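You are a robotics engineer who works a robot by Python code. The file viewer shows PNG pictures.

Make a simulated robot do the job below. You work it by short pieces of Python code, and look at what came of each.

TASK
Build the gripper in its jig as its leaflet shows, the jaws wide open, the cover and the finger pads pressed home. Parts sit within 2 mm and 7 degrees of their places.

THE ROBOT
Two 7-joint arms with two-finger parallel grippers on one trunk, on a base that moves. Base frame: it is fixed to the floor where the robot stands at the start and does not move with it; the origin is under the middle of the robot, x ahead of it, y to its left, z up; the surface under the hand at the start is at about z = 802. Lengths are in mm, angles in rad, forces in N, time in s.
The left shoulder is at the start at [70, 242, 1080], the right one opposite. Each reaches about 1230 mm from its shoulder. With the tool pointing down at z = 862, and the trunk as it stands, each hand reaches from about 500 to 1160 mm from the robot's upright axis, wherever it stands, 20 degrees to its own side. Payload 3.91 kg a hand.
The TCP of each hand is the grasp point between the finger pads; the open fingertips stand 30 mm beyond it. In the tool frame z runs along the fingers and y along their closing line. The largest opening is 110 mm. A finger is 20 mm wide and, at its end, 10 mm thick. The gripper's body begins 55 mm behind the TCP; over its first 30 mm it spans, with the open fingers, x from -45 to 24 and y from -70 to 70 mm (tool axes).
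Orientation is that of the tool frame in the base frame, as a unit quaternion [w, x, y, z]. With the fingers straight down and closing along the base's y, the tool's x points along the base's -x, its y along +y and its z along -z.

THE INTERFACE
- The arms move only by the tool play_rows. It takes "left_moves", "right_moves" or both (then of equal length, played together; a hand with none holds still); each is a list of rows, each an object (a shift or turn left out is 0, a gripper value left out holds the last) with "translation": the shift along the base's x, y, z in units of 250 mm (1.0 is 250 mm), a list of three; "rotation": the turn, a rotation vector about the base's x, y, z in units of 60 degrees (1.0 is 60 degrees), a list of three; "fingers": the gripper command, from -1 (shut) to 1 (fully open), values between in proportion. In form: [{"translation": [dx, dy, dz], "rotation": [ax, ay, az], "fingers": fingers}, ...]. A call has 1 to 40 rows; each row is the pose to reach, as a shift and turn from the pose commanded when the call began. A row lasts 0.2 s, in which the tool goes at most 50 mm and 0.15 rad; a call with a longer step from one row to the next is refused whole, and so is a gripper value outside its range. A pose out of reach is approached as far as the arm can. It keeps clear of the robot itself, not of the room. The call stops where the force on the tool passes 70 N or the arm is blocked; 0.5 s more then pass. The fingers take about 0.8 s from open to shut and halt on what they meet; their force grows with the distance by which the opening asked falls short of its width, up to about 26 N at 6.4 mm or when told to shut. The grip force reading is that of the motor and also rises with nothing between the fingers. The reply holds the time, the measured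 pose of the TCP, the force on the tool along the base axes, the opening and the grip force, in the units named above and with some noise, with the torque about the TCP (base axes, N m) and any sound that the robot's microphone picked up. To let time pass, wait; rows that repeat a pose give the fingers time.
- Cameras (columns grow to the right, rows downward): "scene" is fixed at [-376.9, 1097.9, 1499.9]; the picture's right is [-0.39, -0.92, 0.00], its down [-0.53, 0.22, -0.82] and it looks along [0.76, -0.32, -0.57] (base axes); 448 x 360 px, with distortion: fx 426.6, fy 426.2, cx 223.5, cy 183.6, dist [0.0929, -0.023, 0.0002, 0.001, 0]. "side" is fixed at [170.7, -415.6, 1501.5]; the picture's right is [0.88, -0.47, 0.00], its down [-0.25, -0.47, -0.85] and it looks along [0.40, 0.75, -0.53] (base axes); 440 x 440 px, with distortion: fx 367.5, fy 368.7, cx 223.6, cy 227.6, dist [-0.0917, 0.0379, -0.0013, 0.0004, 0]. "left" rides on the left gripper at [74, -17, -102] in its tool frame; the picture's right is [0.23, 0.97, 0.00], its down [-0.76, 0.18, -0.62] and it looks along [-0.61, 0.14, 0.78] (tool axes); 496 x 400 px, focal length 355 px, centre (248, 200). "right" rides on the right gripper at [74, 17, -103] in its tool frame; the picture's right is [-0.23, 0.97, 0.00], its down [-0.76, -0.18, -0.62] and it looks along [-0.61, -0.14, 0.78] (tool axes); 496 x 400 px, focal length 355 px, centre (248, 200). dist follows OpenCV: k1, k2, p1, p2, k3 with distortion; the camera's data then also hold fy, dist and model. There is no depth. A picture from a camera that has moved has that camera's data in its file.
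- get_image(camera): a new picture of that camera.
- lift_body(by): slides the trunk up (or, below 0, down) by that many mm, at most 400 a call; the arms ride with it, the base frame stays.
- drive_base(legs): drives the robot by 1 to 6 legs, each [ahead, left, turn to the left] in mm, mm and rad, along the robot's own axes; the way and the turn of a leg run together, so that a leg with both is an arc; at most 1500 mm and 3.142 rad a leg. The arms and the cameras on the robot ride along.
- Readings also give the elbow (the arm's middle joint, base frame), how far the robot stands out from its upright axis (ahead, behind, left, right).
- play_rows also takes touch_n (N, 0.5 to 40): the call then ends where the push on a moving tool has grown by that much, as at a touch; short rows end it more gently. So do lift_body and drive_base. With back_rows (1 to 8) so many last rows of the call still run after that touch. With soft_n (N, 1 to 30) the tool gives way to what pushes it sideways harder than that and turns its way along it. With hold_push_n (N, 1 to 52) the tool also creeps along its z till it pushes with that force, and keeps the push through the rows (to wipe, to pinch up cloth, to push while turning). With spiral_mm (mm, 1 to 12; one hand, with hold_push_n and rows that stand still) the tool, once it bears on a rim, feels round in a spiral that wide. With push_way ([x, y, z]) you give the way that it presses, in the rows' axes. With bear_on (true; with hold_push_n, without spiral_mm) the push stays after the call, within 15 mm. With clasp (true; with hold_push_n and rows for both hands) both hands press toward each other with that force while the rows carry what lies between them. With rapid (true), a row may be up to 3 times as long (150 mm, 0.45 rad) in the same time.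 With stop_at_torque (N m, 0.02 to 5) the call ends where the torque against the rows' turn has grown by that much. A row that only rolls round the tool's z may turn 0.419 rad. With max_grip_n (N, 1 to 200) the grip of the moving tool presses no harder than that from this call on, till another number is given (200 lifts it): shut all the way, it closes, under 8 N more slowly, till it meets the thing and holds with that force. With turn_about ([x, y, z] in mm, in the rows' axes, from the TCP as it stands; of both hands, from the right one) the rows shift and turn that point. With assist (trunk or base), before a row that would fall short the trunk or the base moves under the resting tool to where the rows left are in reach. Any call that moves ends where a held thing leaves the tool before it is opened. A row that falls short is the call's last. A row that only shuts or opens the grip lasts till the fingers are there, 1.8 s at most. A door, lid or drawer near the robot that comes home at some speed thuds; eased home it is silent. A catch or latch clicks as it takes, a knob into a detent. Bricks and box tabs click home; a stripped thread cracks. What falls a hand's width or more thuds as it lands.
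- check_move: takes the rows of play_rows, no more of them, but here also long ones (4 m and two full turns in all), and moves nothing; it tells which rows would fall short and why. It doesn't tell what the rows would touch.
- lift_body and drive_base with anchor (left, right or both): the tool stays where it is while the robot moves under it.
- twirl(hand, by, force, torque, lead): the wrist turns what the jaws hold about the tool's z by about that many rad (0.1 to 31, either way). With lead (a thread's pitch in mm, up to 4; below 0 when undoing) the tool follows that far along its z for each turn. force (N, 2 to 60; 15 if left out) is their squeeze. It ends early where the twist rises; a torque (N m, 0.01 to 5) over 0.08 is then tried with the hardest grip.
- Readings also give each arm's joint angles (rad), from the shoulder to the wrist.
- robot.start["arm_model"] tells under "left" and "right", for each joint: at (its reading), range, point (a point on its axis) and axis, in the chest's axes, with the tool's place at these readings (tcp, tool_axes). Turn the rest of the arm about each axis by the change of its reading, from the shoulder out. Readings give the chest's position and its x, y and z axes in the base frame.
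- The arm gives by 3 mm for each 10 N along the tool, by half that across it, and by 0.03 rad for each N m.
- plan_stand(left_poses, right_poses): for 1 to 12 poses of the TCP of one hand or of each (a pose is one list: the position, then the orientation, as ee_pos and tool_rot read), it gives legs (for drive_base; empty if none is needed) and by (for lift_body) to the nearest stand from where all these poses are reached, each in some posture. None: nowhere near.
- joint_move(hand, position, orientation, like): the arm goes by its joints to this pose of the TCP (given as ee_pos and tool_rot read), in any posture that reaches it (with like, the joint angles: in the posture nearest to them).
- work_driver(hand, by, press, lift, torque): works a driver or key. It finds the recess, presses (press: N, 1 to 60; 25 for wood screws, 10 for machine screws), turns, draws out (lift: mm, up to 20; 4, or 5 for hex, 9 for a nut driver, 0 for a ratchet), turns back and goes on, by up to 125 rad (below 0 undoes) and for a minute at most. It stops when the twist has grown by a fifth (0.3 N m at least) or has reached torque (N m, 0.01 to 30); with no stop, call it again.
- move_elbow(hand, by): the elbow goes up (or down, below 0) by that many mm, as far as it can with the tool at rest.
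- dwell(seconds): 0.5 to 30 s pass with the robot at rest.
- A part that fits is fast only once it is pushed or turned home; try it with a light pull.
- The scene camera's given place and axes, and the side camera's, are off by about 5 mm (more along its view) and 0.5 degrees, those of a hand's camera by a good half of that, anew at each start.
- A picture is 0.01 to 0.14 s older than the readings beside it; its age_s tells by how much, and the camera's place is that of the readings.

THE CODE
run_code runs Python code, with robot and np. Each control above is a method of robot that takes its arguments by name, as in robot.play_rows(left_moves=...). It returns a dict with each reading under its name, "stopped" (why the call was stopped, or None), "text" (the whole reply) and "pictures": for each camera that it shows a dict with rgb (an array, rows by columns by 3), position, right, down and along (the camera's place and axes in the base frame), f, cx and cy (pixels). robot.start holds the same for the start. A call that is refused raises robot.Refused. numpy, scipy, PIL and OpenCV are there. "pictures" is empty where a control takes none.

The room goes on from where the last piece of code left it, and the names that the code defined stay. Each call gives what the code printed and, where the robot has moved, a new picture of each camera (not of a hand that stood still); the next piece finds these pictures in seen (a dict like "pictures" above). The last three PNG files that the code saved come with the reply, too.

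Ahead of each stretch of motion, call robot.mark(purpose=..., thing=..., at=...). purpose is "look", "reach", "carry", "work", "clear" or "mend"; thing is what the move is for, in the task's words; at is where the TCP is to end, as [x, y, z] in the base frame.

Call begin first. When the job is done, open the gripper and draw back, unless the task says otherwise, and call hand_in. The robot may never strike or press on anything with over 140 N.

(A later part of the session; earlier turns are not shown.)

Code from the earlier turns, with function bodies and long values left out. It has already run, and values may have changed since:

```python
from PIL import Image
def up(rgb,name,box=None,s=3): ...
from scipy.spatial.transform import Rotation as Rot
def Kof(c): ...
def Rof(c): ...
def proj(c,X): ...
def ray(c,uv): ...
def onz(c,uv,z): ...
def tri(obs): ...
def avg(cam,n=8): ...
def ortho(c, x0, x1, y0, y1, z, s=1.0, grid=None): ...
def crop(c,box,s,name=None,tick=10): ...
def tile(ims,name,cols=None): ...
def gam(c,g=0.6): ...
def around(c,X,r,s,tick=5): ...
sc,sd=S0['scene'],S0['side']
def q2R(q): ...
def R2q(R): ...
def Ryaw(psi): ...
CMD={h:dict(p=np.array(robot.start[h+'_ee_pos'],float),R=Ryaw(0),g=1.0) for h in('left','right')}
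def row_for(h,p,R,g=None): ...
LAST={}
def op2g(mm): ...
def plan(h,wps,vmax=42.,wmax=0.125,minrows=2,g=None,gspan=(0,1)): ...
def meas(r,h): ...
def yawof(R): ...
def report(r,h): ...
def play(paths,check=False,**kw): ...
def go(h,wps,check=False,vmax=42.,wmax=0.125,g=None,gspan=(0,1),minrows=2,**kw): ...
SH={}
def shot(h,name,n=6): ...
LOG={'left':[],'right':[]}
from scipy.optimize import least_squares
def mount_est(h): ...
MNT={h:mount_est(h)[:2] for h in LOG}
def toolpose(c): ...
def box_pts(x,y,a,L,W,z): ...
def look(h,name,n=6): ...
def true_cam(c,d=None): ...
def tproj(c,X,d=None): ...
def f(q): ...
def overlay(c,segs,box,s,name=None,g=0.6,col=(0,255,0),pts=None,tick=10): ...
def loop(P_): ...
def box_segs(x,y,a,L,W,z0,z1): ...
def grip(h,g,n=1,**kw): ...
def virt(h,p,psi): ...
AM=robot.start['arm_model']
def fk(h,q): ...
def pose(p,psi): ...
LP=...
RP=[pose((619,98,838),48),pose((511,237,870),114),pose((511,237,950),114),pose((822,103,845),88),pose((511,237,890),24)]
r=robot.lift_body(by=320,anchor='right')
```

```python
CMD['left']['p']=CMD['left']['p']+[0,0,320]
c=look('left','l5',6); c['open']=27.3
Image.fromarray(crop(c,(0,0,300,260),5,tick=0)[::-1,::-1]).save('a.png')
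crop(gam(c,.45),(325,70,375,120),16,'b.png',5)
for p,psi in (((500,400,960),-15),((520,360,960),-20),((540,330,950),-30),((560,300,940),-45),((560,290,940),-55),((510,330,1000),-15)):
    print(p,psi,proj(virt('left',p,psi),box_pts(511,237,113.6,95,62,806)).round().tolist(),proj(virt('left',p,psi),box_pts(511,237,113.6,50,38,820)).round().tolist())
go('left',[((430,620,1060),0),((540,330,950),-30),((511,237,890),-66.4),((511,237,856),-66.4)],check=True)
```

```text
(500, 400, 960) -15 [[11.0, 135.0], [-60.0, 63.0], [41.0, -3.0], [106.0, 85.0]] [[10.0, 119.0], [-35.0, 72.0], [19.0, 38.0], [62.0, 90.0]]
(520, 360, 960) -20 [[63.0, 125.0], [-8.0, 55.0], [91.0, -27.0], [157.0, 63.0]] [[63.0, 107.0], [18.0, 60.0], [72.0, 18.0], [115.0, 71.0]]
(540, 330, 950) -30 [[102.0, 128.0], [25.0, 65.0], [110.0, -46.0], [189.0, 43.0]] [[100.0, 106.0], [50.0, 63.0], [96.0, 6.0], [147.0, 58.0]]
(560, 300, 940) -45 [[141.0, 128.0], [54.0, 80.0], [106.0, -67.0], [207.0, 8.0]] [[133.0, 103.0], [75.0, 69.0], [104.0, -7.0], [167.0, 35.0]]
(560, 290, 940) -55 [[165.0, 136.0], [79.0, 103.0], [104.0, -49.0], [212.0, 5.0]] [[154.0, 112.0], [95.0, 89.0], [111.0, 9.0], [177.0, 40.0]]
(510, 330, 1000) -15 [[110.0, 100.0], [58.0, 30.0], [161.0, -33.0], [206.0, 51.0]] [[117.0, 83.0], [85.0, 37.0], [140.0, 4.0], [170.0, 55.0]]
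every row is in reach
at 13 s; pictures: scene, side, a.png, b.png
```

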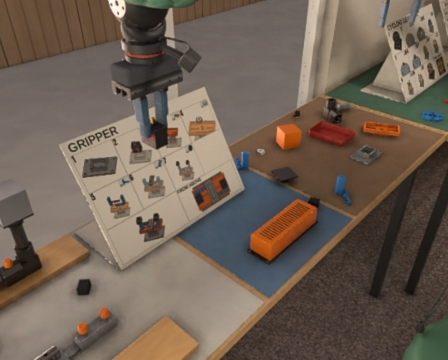

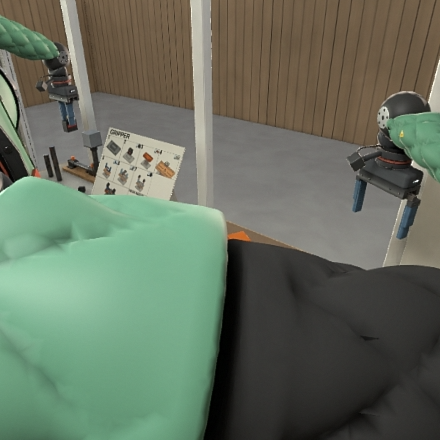

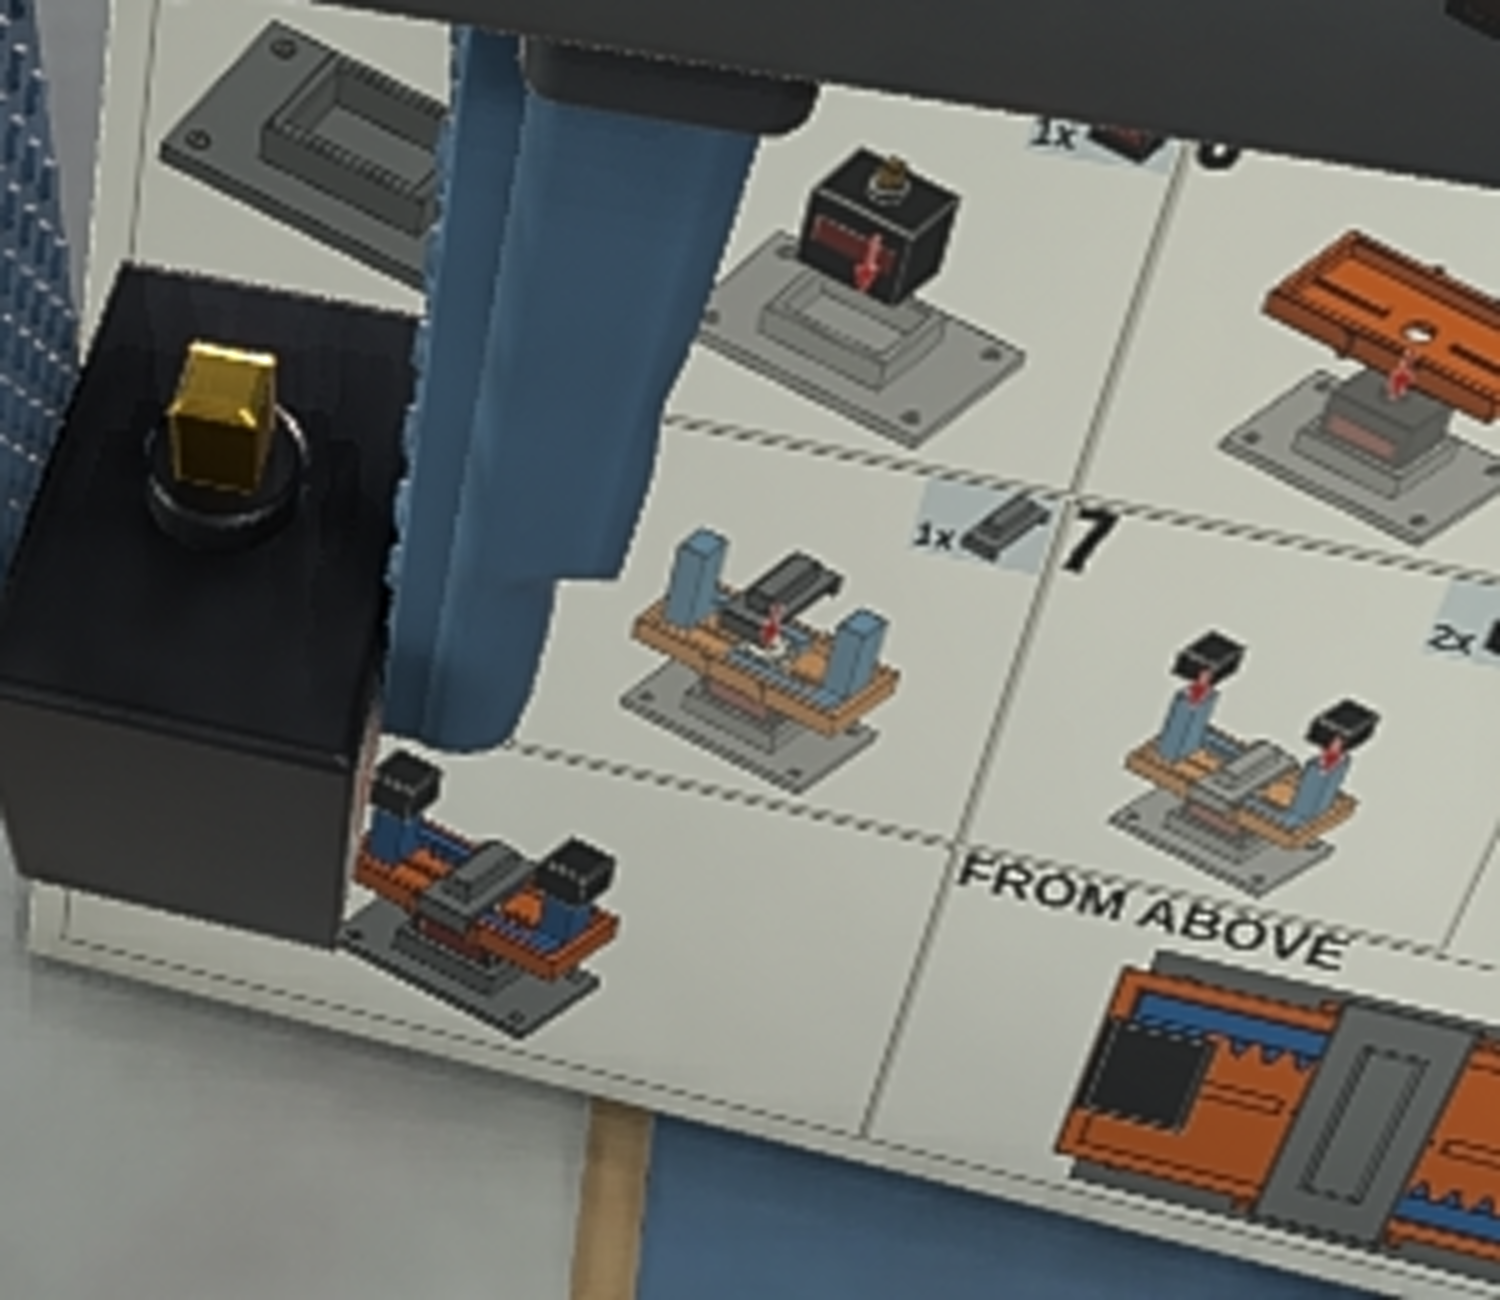

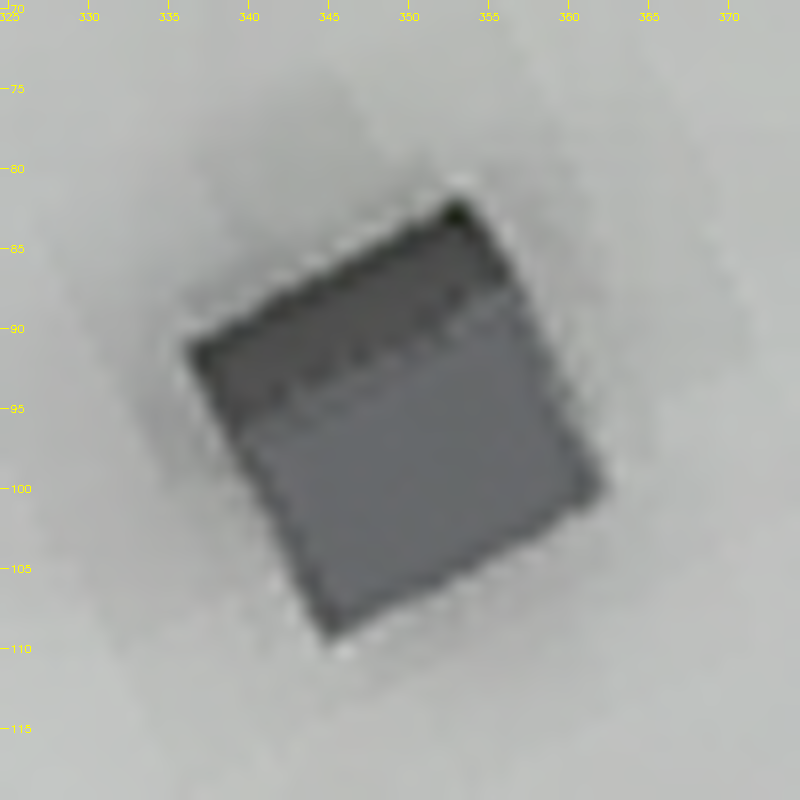

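```python
print(proj(virt('left',(503,335,955),-25),box_pts(511,237,113.6,95,62,806)).round().tolist())
r=go('left',[((420,620,1050),0),((503,335,955),-25)])
c=look('left','l6',6); c['open']=27.3
overlay(true_cam(c),box_segs(511,237,113.6,95,62,802,806)+loop(box_pts(511,237,113.6,50,38,820)),(20,0,240,200),6,'a.png',g=.8);
```

```text
[[111.0, 155.0], [45.0, 96.0], [136.0, 12.0], [200.0, 90.0]]
left t 17.0 pos [500.3 334.3 957.5] yaw -25.18 tilt [-0.02 -0.11] F [0.0, 0.1, 0.3] T [0.0, 0.03, -0.05] open 27.3 grip 25.8 stopped None
   > left joints allow a turn about the tool's z of: [3.665, -2.443]
at 17 s; pictures: scene, left, side, a.png
```

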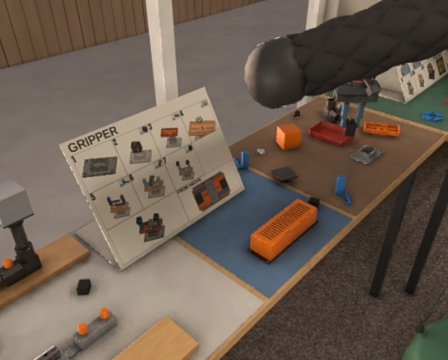

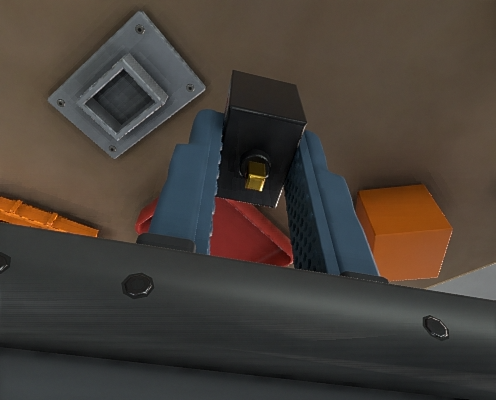

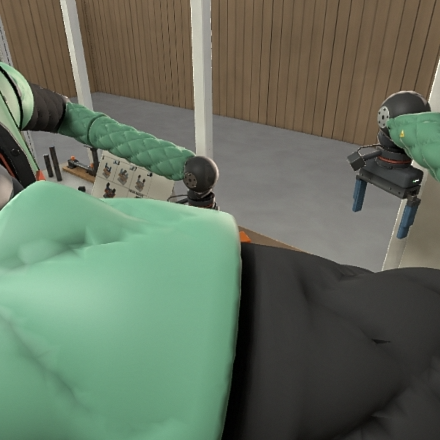

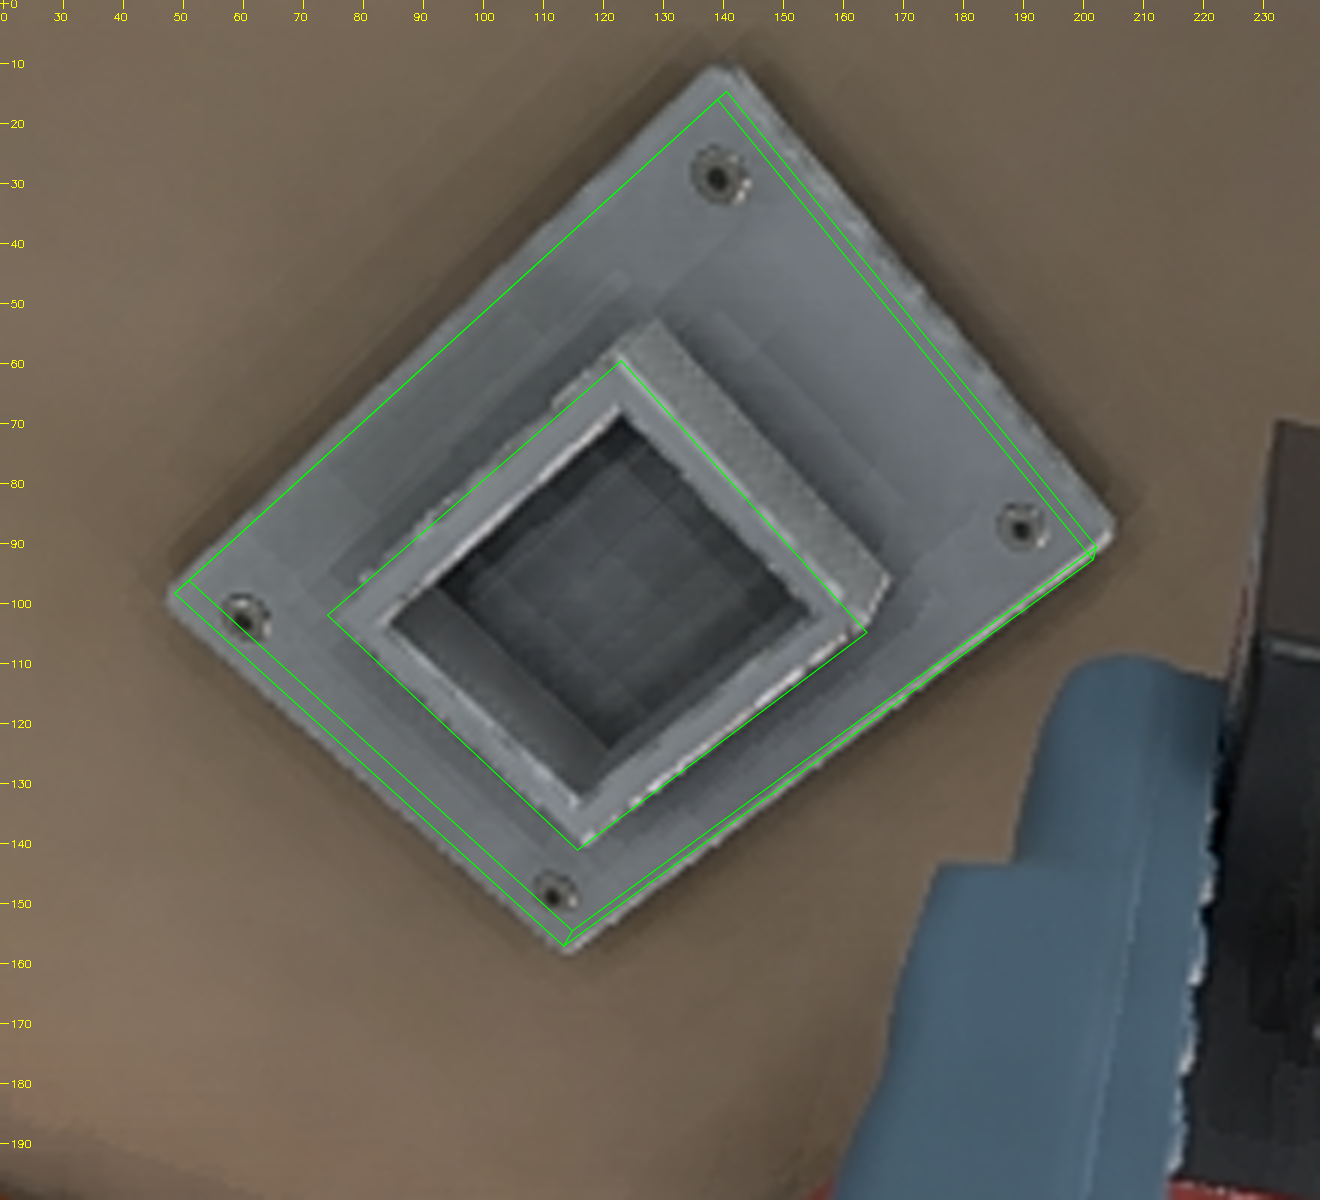

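```python
def darkc(c,uv,r=2.6):
    g=c['rgb'].astype(float).mean(2); u,v=uv
    for it in range(4):
        x0,y0=int(round(u))-5,int(round(v))-5
        yy,xx=np.mgrid[y0:y0+11,x0:x0+11]; p=g[y0:y0+11,x0:x0+11]
        m=np.hypot(xx-u,yy-v)<=r
        th=(p[m].min()+np.percentile(p[m],80))/2+5
        w=np.clip(th-p,0,None)*m
        u,v=(w*xx).sum()/w.sum(),(w*yy).sum()/w.sum()
    return np.array([u,v])
c=SH['l6']; cc=true_cam(c)
print(toolpose(c)[0],LOG['left'][-1][1])
sv=np.array([darkc(c,u) for u in [(139,29),(189.7,87.5),(111.5,148.8),(60,102.8)]]); print(sv)
for z in (806,807,808):
    X=onz(cc,sv,z); print(z,X.mean(0),[round(np.linalg.norm(X[i]-X[(i+1)%4]),2) for i in range(4)],np.degrees(np.arctan2(*(X[0]+X[1]-X[2]-X[3])[[1,0]])),np.degrees(np.arctan2(*(X[1]+X[2]-X[0]-X[3])[[1,0]])))
for z in (818,820,822):
  for nm,uv in(('in',[(123,69),(154.7,101.5),(116,132.5),(84.5,103.5)]),('out',[(122.5,59),(163,104),(116.5,141),(75.5,102)])):
    X=onz(cc,uv,z); print(nm,z,X.mean(0),[round(np.linalg.norm(X[i]-X[(i+1)%4]),2) for i in range(4)])
print(onz(cc,[(129,52.7),(167.7,96),(121,124),(93,97)],807))
# servo in the hand
def toolcam(c):
    p,Rt=toolpose(c); t=true_cam(c); o=dict(t)
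    o['position']=Rt.T@(t['position']-p)
    for k in('right','down','along'): o[k]=Rt.T@t[k]
    return o
crop(gam(c),(200,60,320,220),7,'a.png',5)
```

```text
[500.34 334.92 956.67] [500.3 334.3 957.5]
[[139.08  29.35]
 [189.7   87.89]
 [111.58 149.12]
 [ 60.01 103.19]]
806 [510.95 236.41 806.  ] [np.float64(48.71), np.float64(85.64), np.float64(48.75), np.float64(85.5)] 114.73869870221823 24.793887143501745
807 [510.62 236.85 807.  ] [np.float64(48.52), np.float64(85.3), np.float64(48.55), np.float64(85.16)] 114.73869870221816 24.79388714350178
808 [510.29 237.3  808.  ] [np.float64(48.32), np.float64(84.96), np.float64(48.36), np.float64(84.82)] 114.73869870221822 24.793887143501767
in 818 [511.09 236.55 818.  ] [np.float64(28.54), np.float64(41.05), np.float64(28.47), np.float64(40.67)]
out 818 [511.42 236.31 818.  ] [np.float64(37.9), np.float64(49.76), np.float64(37.98), np.float64(49.62)]
in 820 [510.4  237.49 820.  ] [np.float64(28.31), np.float64(40.71), np.float64(28.23), np.float64(40.33)]
out 820 [510.73 237.25 820.  ] [np.float64(37.58), np.float64(49.34), np.float64(37.66), np.float64(49.2)]
in 822 [509.72 238.42 822.  ] [np.float64(28.07), np.float64(40.36), np.float64(27.99), np.float64(39.99)]
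out 822 [510.04 238.19 822.  ] [np.float64(37.26), np.float64(48.93), np.float64(37.34), np.float64(48.79)]
[[483.13 252.92 807.  ]
 [517.33 268.17 807.  ]
 [531.3  225.22 807.  ]
 [506.96 214.26 807.  ]]
at 17 s; pictures: a.png
```

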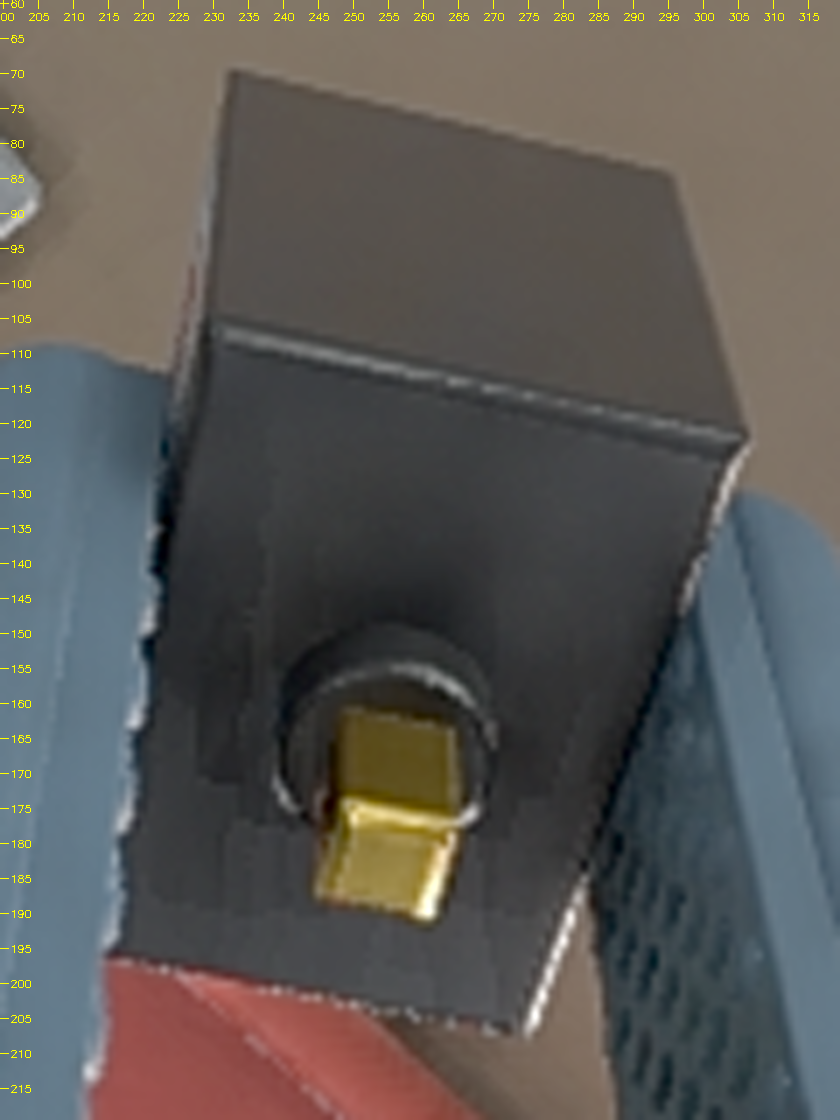

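```python
tc=toolcam(SH['l6'])
def f(q):
    R=Rot.from_euler('zy',q[3:5],degrees=True).as_matrix()
    X=np.array([[20,-14,0],[20,14,0],[20,-14,-36],[20,14,-36],[-20,14,-36.3]])@R.T+q[:3]
    return np.r_[(proj(tc,X)-[(232.4,69.4),(295.5,84),(229.3,105.3),(306.7,121.5),(275,207.7)]).ravel(),q[4]/.3,q[3]/.5]
s=least_squares(f,[0,0,51,0,0]); print(s.x,s.fun)
SERVO_T=s.x.copy()
JIG=np.array([510.7,236.8]); JA=114.76
def sync(h):
    pass
off=CMD['left']['p']-np.array([500.3,334.6,957.1]); print('cmd-actual',off)
Rg=Ryaw(JA-180)
tgt=np.r_[JIG,0]-Rg@np.r_[s.x[:2],0]; tgt[2]=881
print(tgt)
r=go('left',[(tgt+off+[0,8,22],JA-180+4),(tgt+off,JA-180)],vmax=35)
c=look('left','l7',6); c['open']=27.3
print(toolpose(c)[0],yawof(toolpose(c)[1]))
overlay(true_cam(c),loop(box_pts(*JIG,JA,85.2,48.5,807))+loop(box_pts(*JIG,JA,41,29,819))+loop(box_pts(*JIG,JA,49.5,37.8,819)),(160,0,380,200),6,'a.png',g=.8);
```

```text
[-0.76  0.19 51.32 -0.05 -0.03] [ 0.2  -0.08  0.56  0.35 -0.65 -0.49 -0.23  0.61  0.33 -0.39 -0.09 -0.1 ]
cmd-actual [ 2.7  0.4 -2.1]
[510.21 237.42 881.  ]
left t 18.9 pos [512.5 237.2 881.1] yaw -64.99 tilt [-0.12 -0.19] F [-0.5, 1.2, -1.0] T [0.0, -0.01, -0.02] open 27.2 grip 25.8 stopped None
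   > left joints allow a turn about the tool's z of: [3.142, -3.665]
[510.52 235.8  878.79] -64.92433669029332
at 19 s; pictures: scene, left, side, a.png
```

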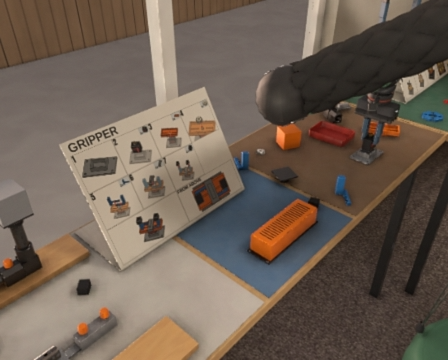

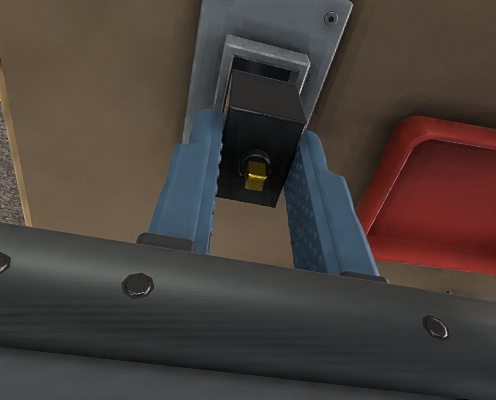

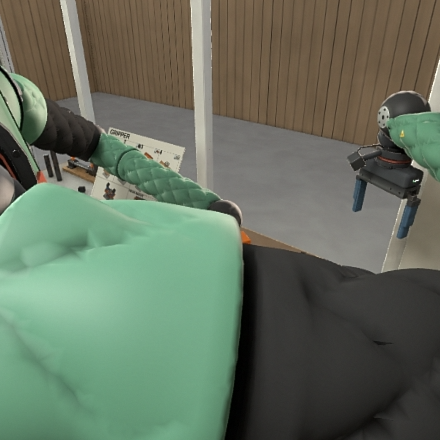

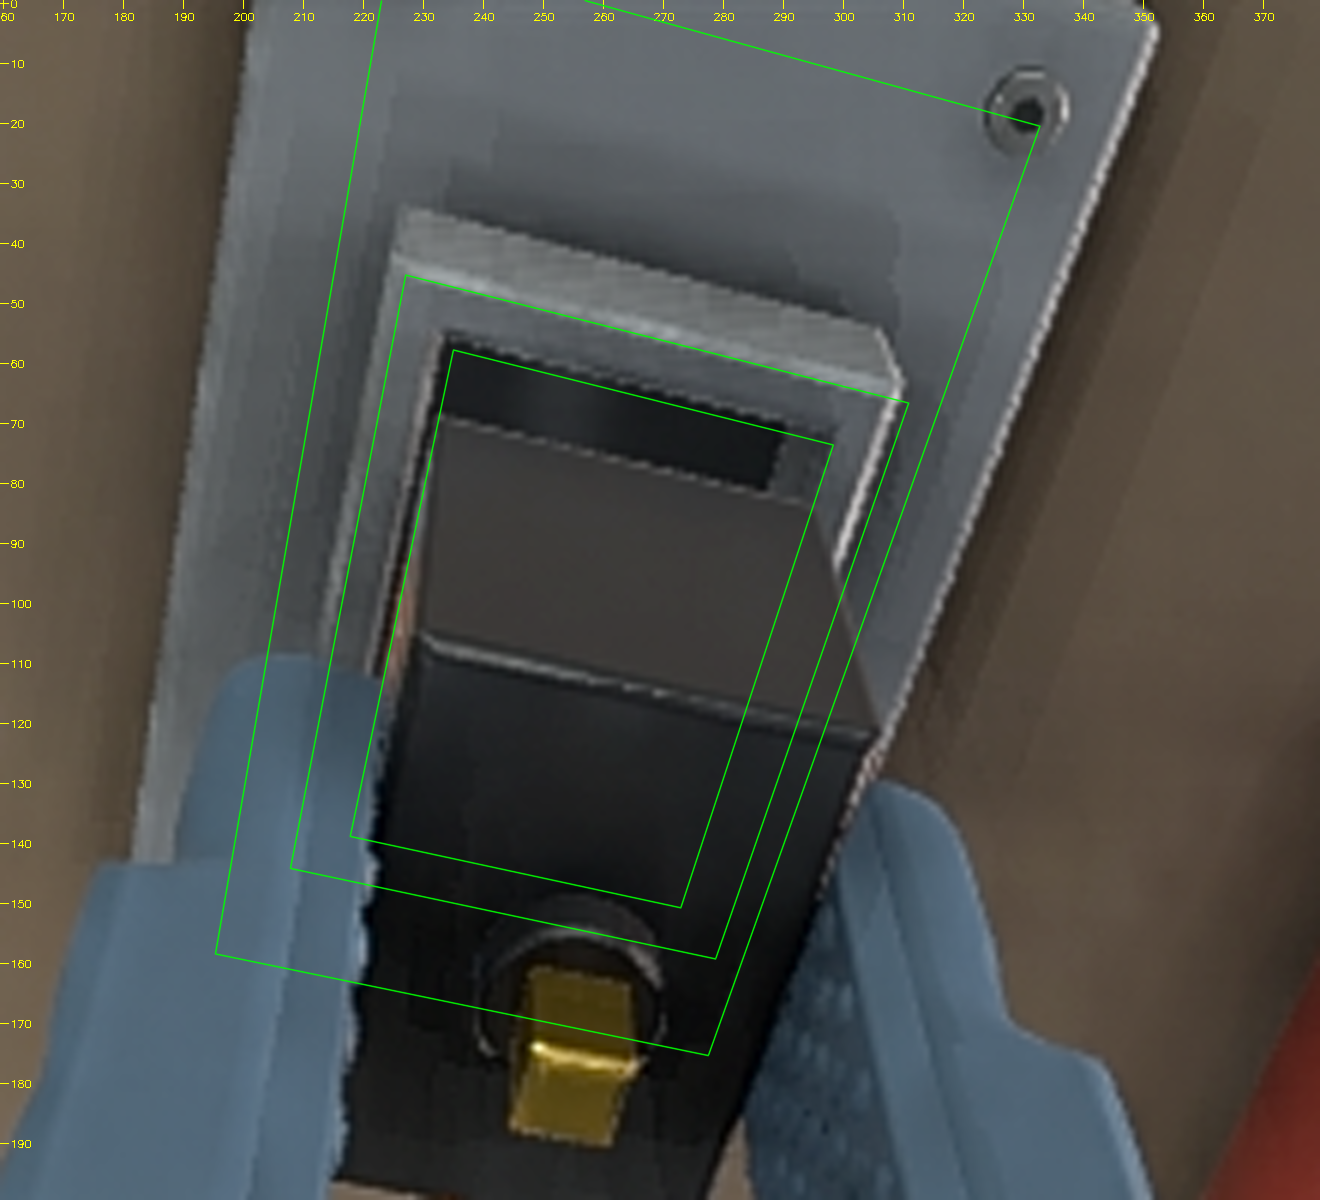

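```python
def jigpt(a,b,z,J=None,A=None):
    J=JIG if J is None else J; A=np.radians(JA if A is None else A)
    return np.array([J[0]+a*np.cos(A)-b*np.sin(A),J[1]+a*np.sin(A)+b*np.cos(A),z])
def camat(h,p,R):
    return virt(h,p,R)
def fused(name):
    c=SH[name]; p,R=toolpose(c)
    for c_,p_,R_ in LOG[c['hand']]:
        if c_ is c:
            return (p+p_)/2,Rot.from_matrix(np.array([R,R_])).mean().as_matrix()
    return p,R
def corr(name,d):
    p,R=fused(name)
    return p+d[:3],Rot.from_rotvec(np.radians(d[3:6])).as_matrix()@R
c=SH['l7']; sc7=darkc(c,(331,18.5),3.5); print(sc7)
def f(q):
    sL,sW,iL,iW,oL,oW,zr,zp=q[:8]; J=q[8:10];A=q[10]; d6,d7=q[11:17],q[17:23]
    jp=lambda a,b,z: jigpt(a,b,z,J,A)
    c6=camat('left',*corr('l6',d6)); c7=camat('left',*corr('l7',d7))
    o=[(1,1),(1,-1),(-1,-1),(-1,1)]
    res=[(proj(c6,[jp(a*sL/2,b*sW/2,zp+1) for a,b in o])-sv).ravel()/.2,
         (proj(c6,[jp(a*iL/2,b*iW/2,zr-.5) for a,b in o])-[(123,69),(154.7,101.5),(116,132.5),(84.5,103.5)]).ravel()/.6,
         (proj(c6,[jp(a*oL/2,b*oW/2,zr-.5) for a,b in o])-[(122.5,59),(163,104),(116.5,141),(75.5,102)]).ravel()/.7,
         (proj(c6,[jp(a*oL/2,b*oW/2,zp) for a,b in o[:2]])-[(129,52.7),(167.7,96)]).ravel()/.6,
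         (proj(c7,[jp(sL/2,-sW/2,zp+1)])-sc7).ravel()/.2,
         (proj(c7,[jp(a*iL/2,b*iW/2,zr-.5) for a,b in o[:2]])-[(233.2,55),(298,71)]).ravel()/.6,
         (proj(c7,[jp(a*oL/2,b*oW/2,zr-.5) for a,b in o[:2]])-[(224.7,42.5),(310,63.5)]).ravel()/.7,
         (proj(c7,[jp(a*oL/2,b*oW/2,zp) for a,b in o[:2]])-[(226.5,33.7),(305.8,54)]).ravel()/.6,
         d6/[.8,.8,.8,.12,.12,.12],d7/[.8,.8,.8,.12,.12,.12],[(zp-806)/1.5]]
    return np.concatenate(res)
s=least_squares(f,np.r_[85,48.5,41,29,49.5,37.8,819,806,JIG,JA,np.zeros(12)]); print(s.x); print(s.fun)
p,R=corr('l7',s.x[17:23]); sb=p+R@SERVO_T[:3]
print('tool',p,yawof(R),'servo bottom',sb,'jig',s.x[8:11],'err',sb[:2]-s.x[8:10], CMD['left']['p'])
```

```text
[330.74  18.92]
[ 85.03  48.55  41.38  29.01  50.39  37.91 819.93 806.28 510.63 237.12 114.64   0.03   0.36  -0.08   0.06  -0.02  -0.01  -0.03  -0.36  -0.     0.01  -0.01
   0.01]
[ 0.48  0.45 -0.13  1.03  0.7  -0.13  0.62 -0.05  0.03 -1.52  0.31  0.43 -0.4   1.11 -1.51 -0.16 -0.15 -0.94  1.43 -1.45 -0.14 -0.58 -1.68  0.26 -1.95 -0.72
 -0.5  -0.67  0.32 -0.75  0.14  0.49 -2.31  0.48  0.88 -0.56 -0.76  0.34  0.8   0.61  0.19  1.05  0.04  0.44 -0.1   0.51 -0.16 -0.09 -0.04 -0.44 -0.    0.05
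 -0.09  0.11  0.19]
tool [511.48 236.14 879.94] -64.94591284623887 servo bottom [511.83 235.37 828.62] jig [510.63 237.12 114.64] err [ 1.2  -1.75] [512.91 237.82 878.9 ]
at 19 s; pictures: none, as the robot has not moved
```

```python
def rel(h,steps,**kw):
    """steps: list of (dx,dy,dz,dyaw[,g]) from the commanded pose"""
    c=CMD[h]
    pth=[(c['p']+np.array(s_[:3],float),Rot.from_euler('z',s_[3],degrees=True).as_matrix()@c['R'],s_[4] if len(s_)>4 else None) for s_ in steps]
    return play({h:pth},**kw)
dx,dy,da=-1.2,1.75,-0.4
r=rel('left',[(dx,dy,-z,da) for z in (2,4.5,6.5,8.5,10.5,13,16,19,21,22.5,24,25)],touch_n=7)
c=look('left','l8',4); print(toolpose(c)[0])
crop(gam(c,.8),(160,0,380,200),6,'a.png');
```

```text
left t 21.9 pos [510.4 238.7 860.5] yaw -65.35 tilt [-0.09 -0.35] F [0.2, -0.1, -0.6] T [-0.06, -0.04, 0.05] open 27.2 grip 26.1 stopped stopped in row 12 (left hand): the force on the tool changed by as much as was asked; the commanded pose now lies on the row's line, as far along as the tool got
   > left joints allow a turn about the tool's z of: [3.142, -3.84]
   > stopped in row 12 (left hand): the force on the tool changed by as much as was asked; the commanded pose now lies on the row's line, as far along as the tool got
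[509.59 238.96 859.12]
at 22 s; pictures: scene, left, side, a.png
```

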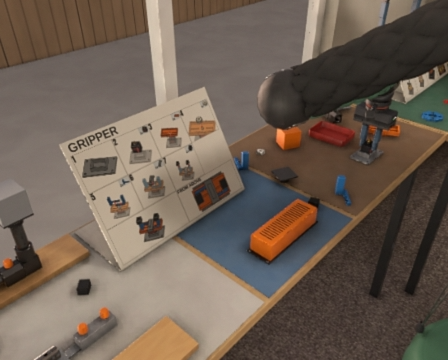

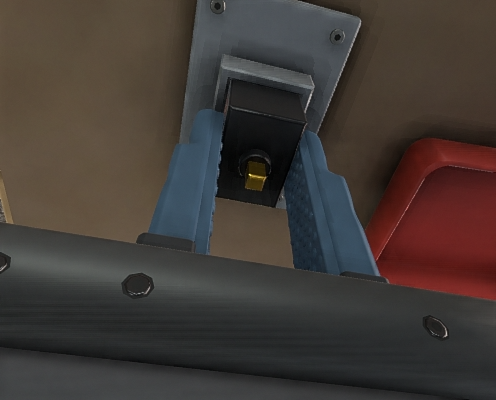

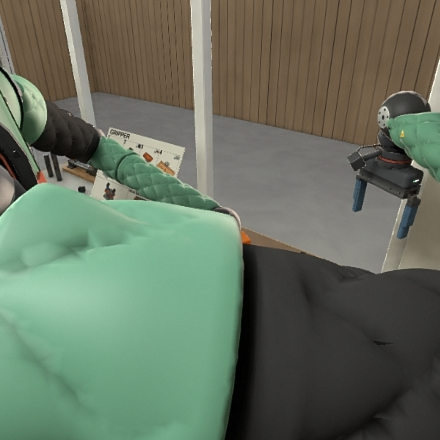

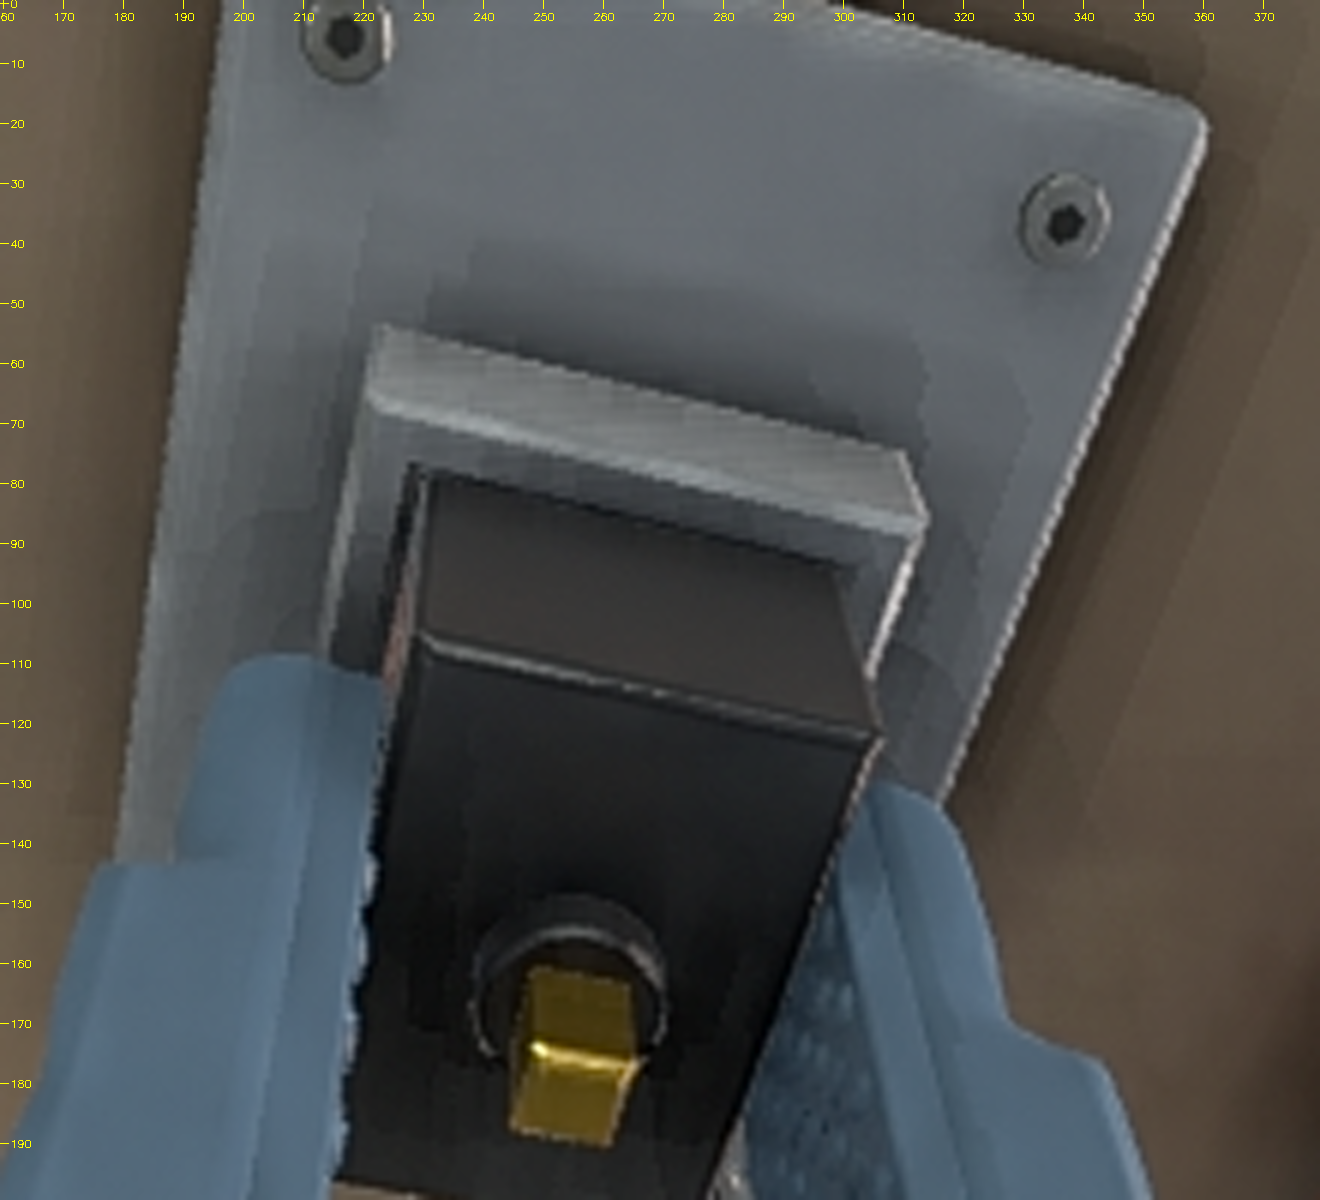

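```python
c0=true_cam(SH['l0'])
a=ortho(gam(c0,.9),625,675,510,560,811,14,10)
b=ortho(gam(c0,.7),580,680,580,680,811,7,10)
tile([a,b],'a.png')
tile([around(c0,[650,536,810],20,18),around(c0,[615,622,820],30,12)],'b.png')
print(tri([(sc,[260.7,151]),(sd,[218.3,235.3]),(c0,[152.3,186])]))
```

```text
(array([656.92, 534.69, 806.36]), [array([-0.4,  0.7]), array([ 0.2, -0.8]), array([-2. , -0.9])])
at 22 s; pictures: a.png, b.png
```

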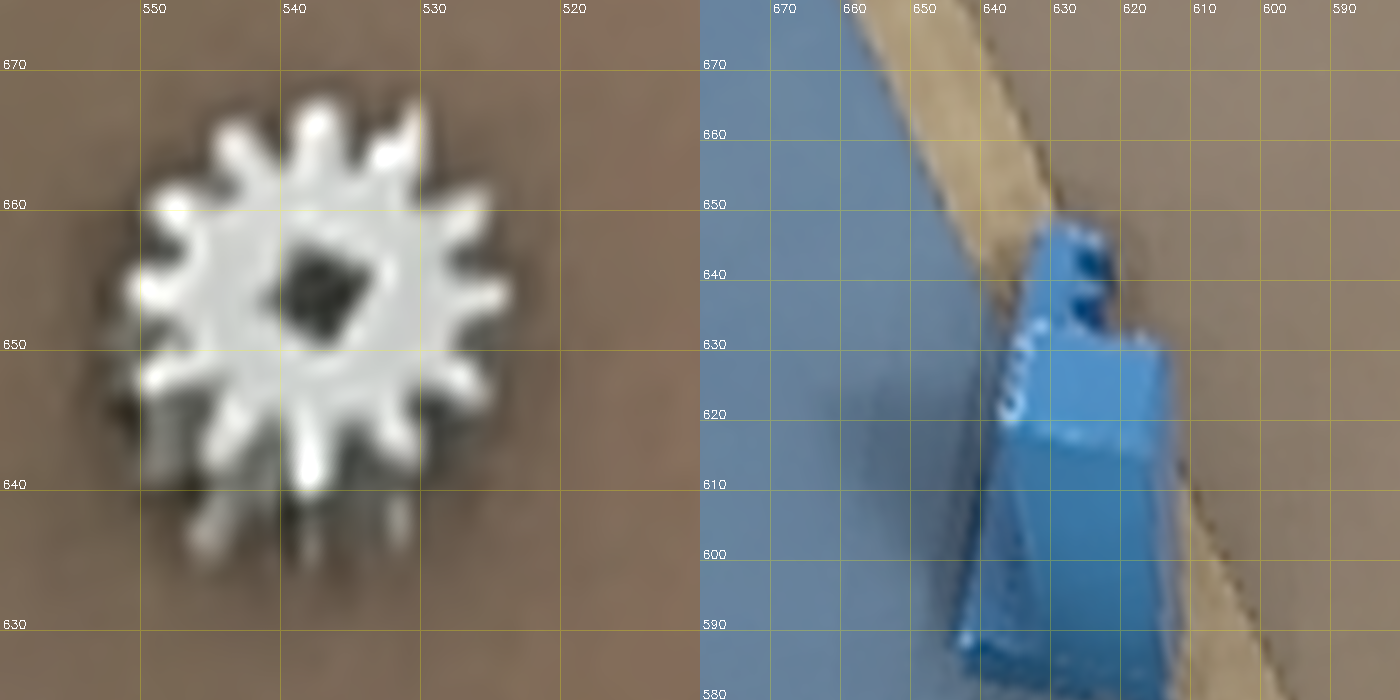

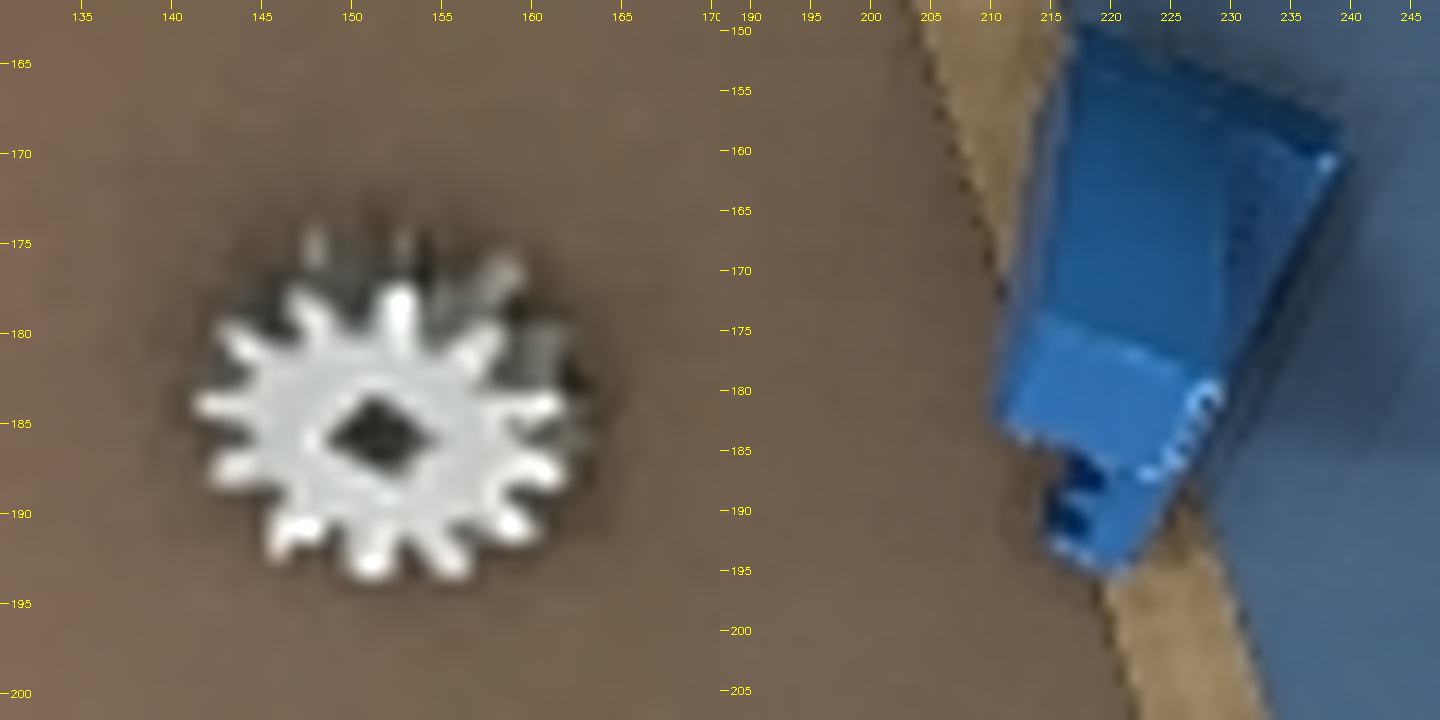

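```python
def pad_paths(a,b,delay_a=0,delay_b=0):
    out={}
    n=max(len(a[1])+delay_a,len(b[1])+delay_b)
    for (h,p),d in((a,delay_a),(b,delay_b)):
        hold=(CMD[h]['p'],CMD[h]['R'],None)
        p=[hold]*d+list(p); p=p+[p[-1]]*(n-len(p)); out[h]=p
    return out
print(LAST['r']['left_elbow'])
robot.mark(purpose='clear',thing='servo',at=[510,238,858])
r=rel('left',[(0,0,-1.5,0,-1)]+[(0,0,-1.5,0,op2g(50))]*2)
pl=plan('left',[((511,240,905),-64),((580,390,935),-40),((650,537,890),-16.5)],g=op2g(50))
pr=plan('right',[((680,45,1040),24),((599,76,918),48.5)],vmax=30)
paths=pad_paths(('left',pl),('right',pr),0,3)
play(paths,check=True)
robot.mark(purpose='reach',thing='housing',at=[619,98,838])
r=play(paths)
print(r['left_elbow'],r['right_elbow'])
c=look('left','l9',6); c['open']=r['left_opening']
c=look('right','r1',6); c['open']=r['right_opening']
crop(gam(c,.8),(120,0,400,250),5,'a.png');
```

```text
[284.5, 681.1, 1155.8]
left t 23.0 pos [509.9 238.9 858.3] yaw -65.35 tilt [-0.1   0.06] F [0.2, -0.1, 0.1] T [0.01, -0.02, -0.03] open 49.8 grip 0.1 stopped None
   > left joints allow a turn about the tool's z of: [3.142, -3.84]
every row is in reach
left t 26.9 pos [650.  538.6 889.9] yaw -16.91 tilt [-0.4   0.41] F [0.3, 0.5, 1.0] T [0.04, 0.01, -0.01] open 49.8 grip 0.0 stopped None
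   > left joints allow a turn about the tool's z of: [3.142, -2.793]
   > right joints allow a turn about the tool's z of: [5.934, -0.524]
right t 26.9 pos [598.4  74.6 919.4] yaw 48.67 tilt [-0.01 -0.26] F [-0.1, -0.2, -0.3] T [0.04, -0.02, -0.01] open 109.9 grip 0.0 stopped None
   > left joints allow a turn about the tool's z of: [3.142, -2.793]
   > right joints allow a turn about the tool's z of: [5.934, -0.524]
[218.9, 741.0, 1254.2] [534.2, -418.2, 1181.5]
at 27 s; pictures: scene, right, left, side, a.png
```

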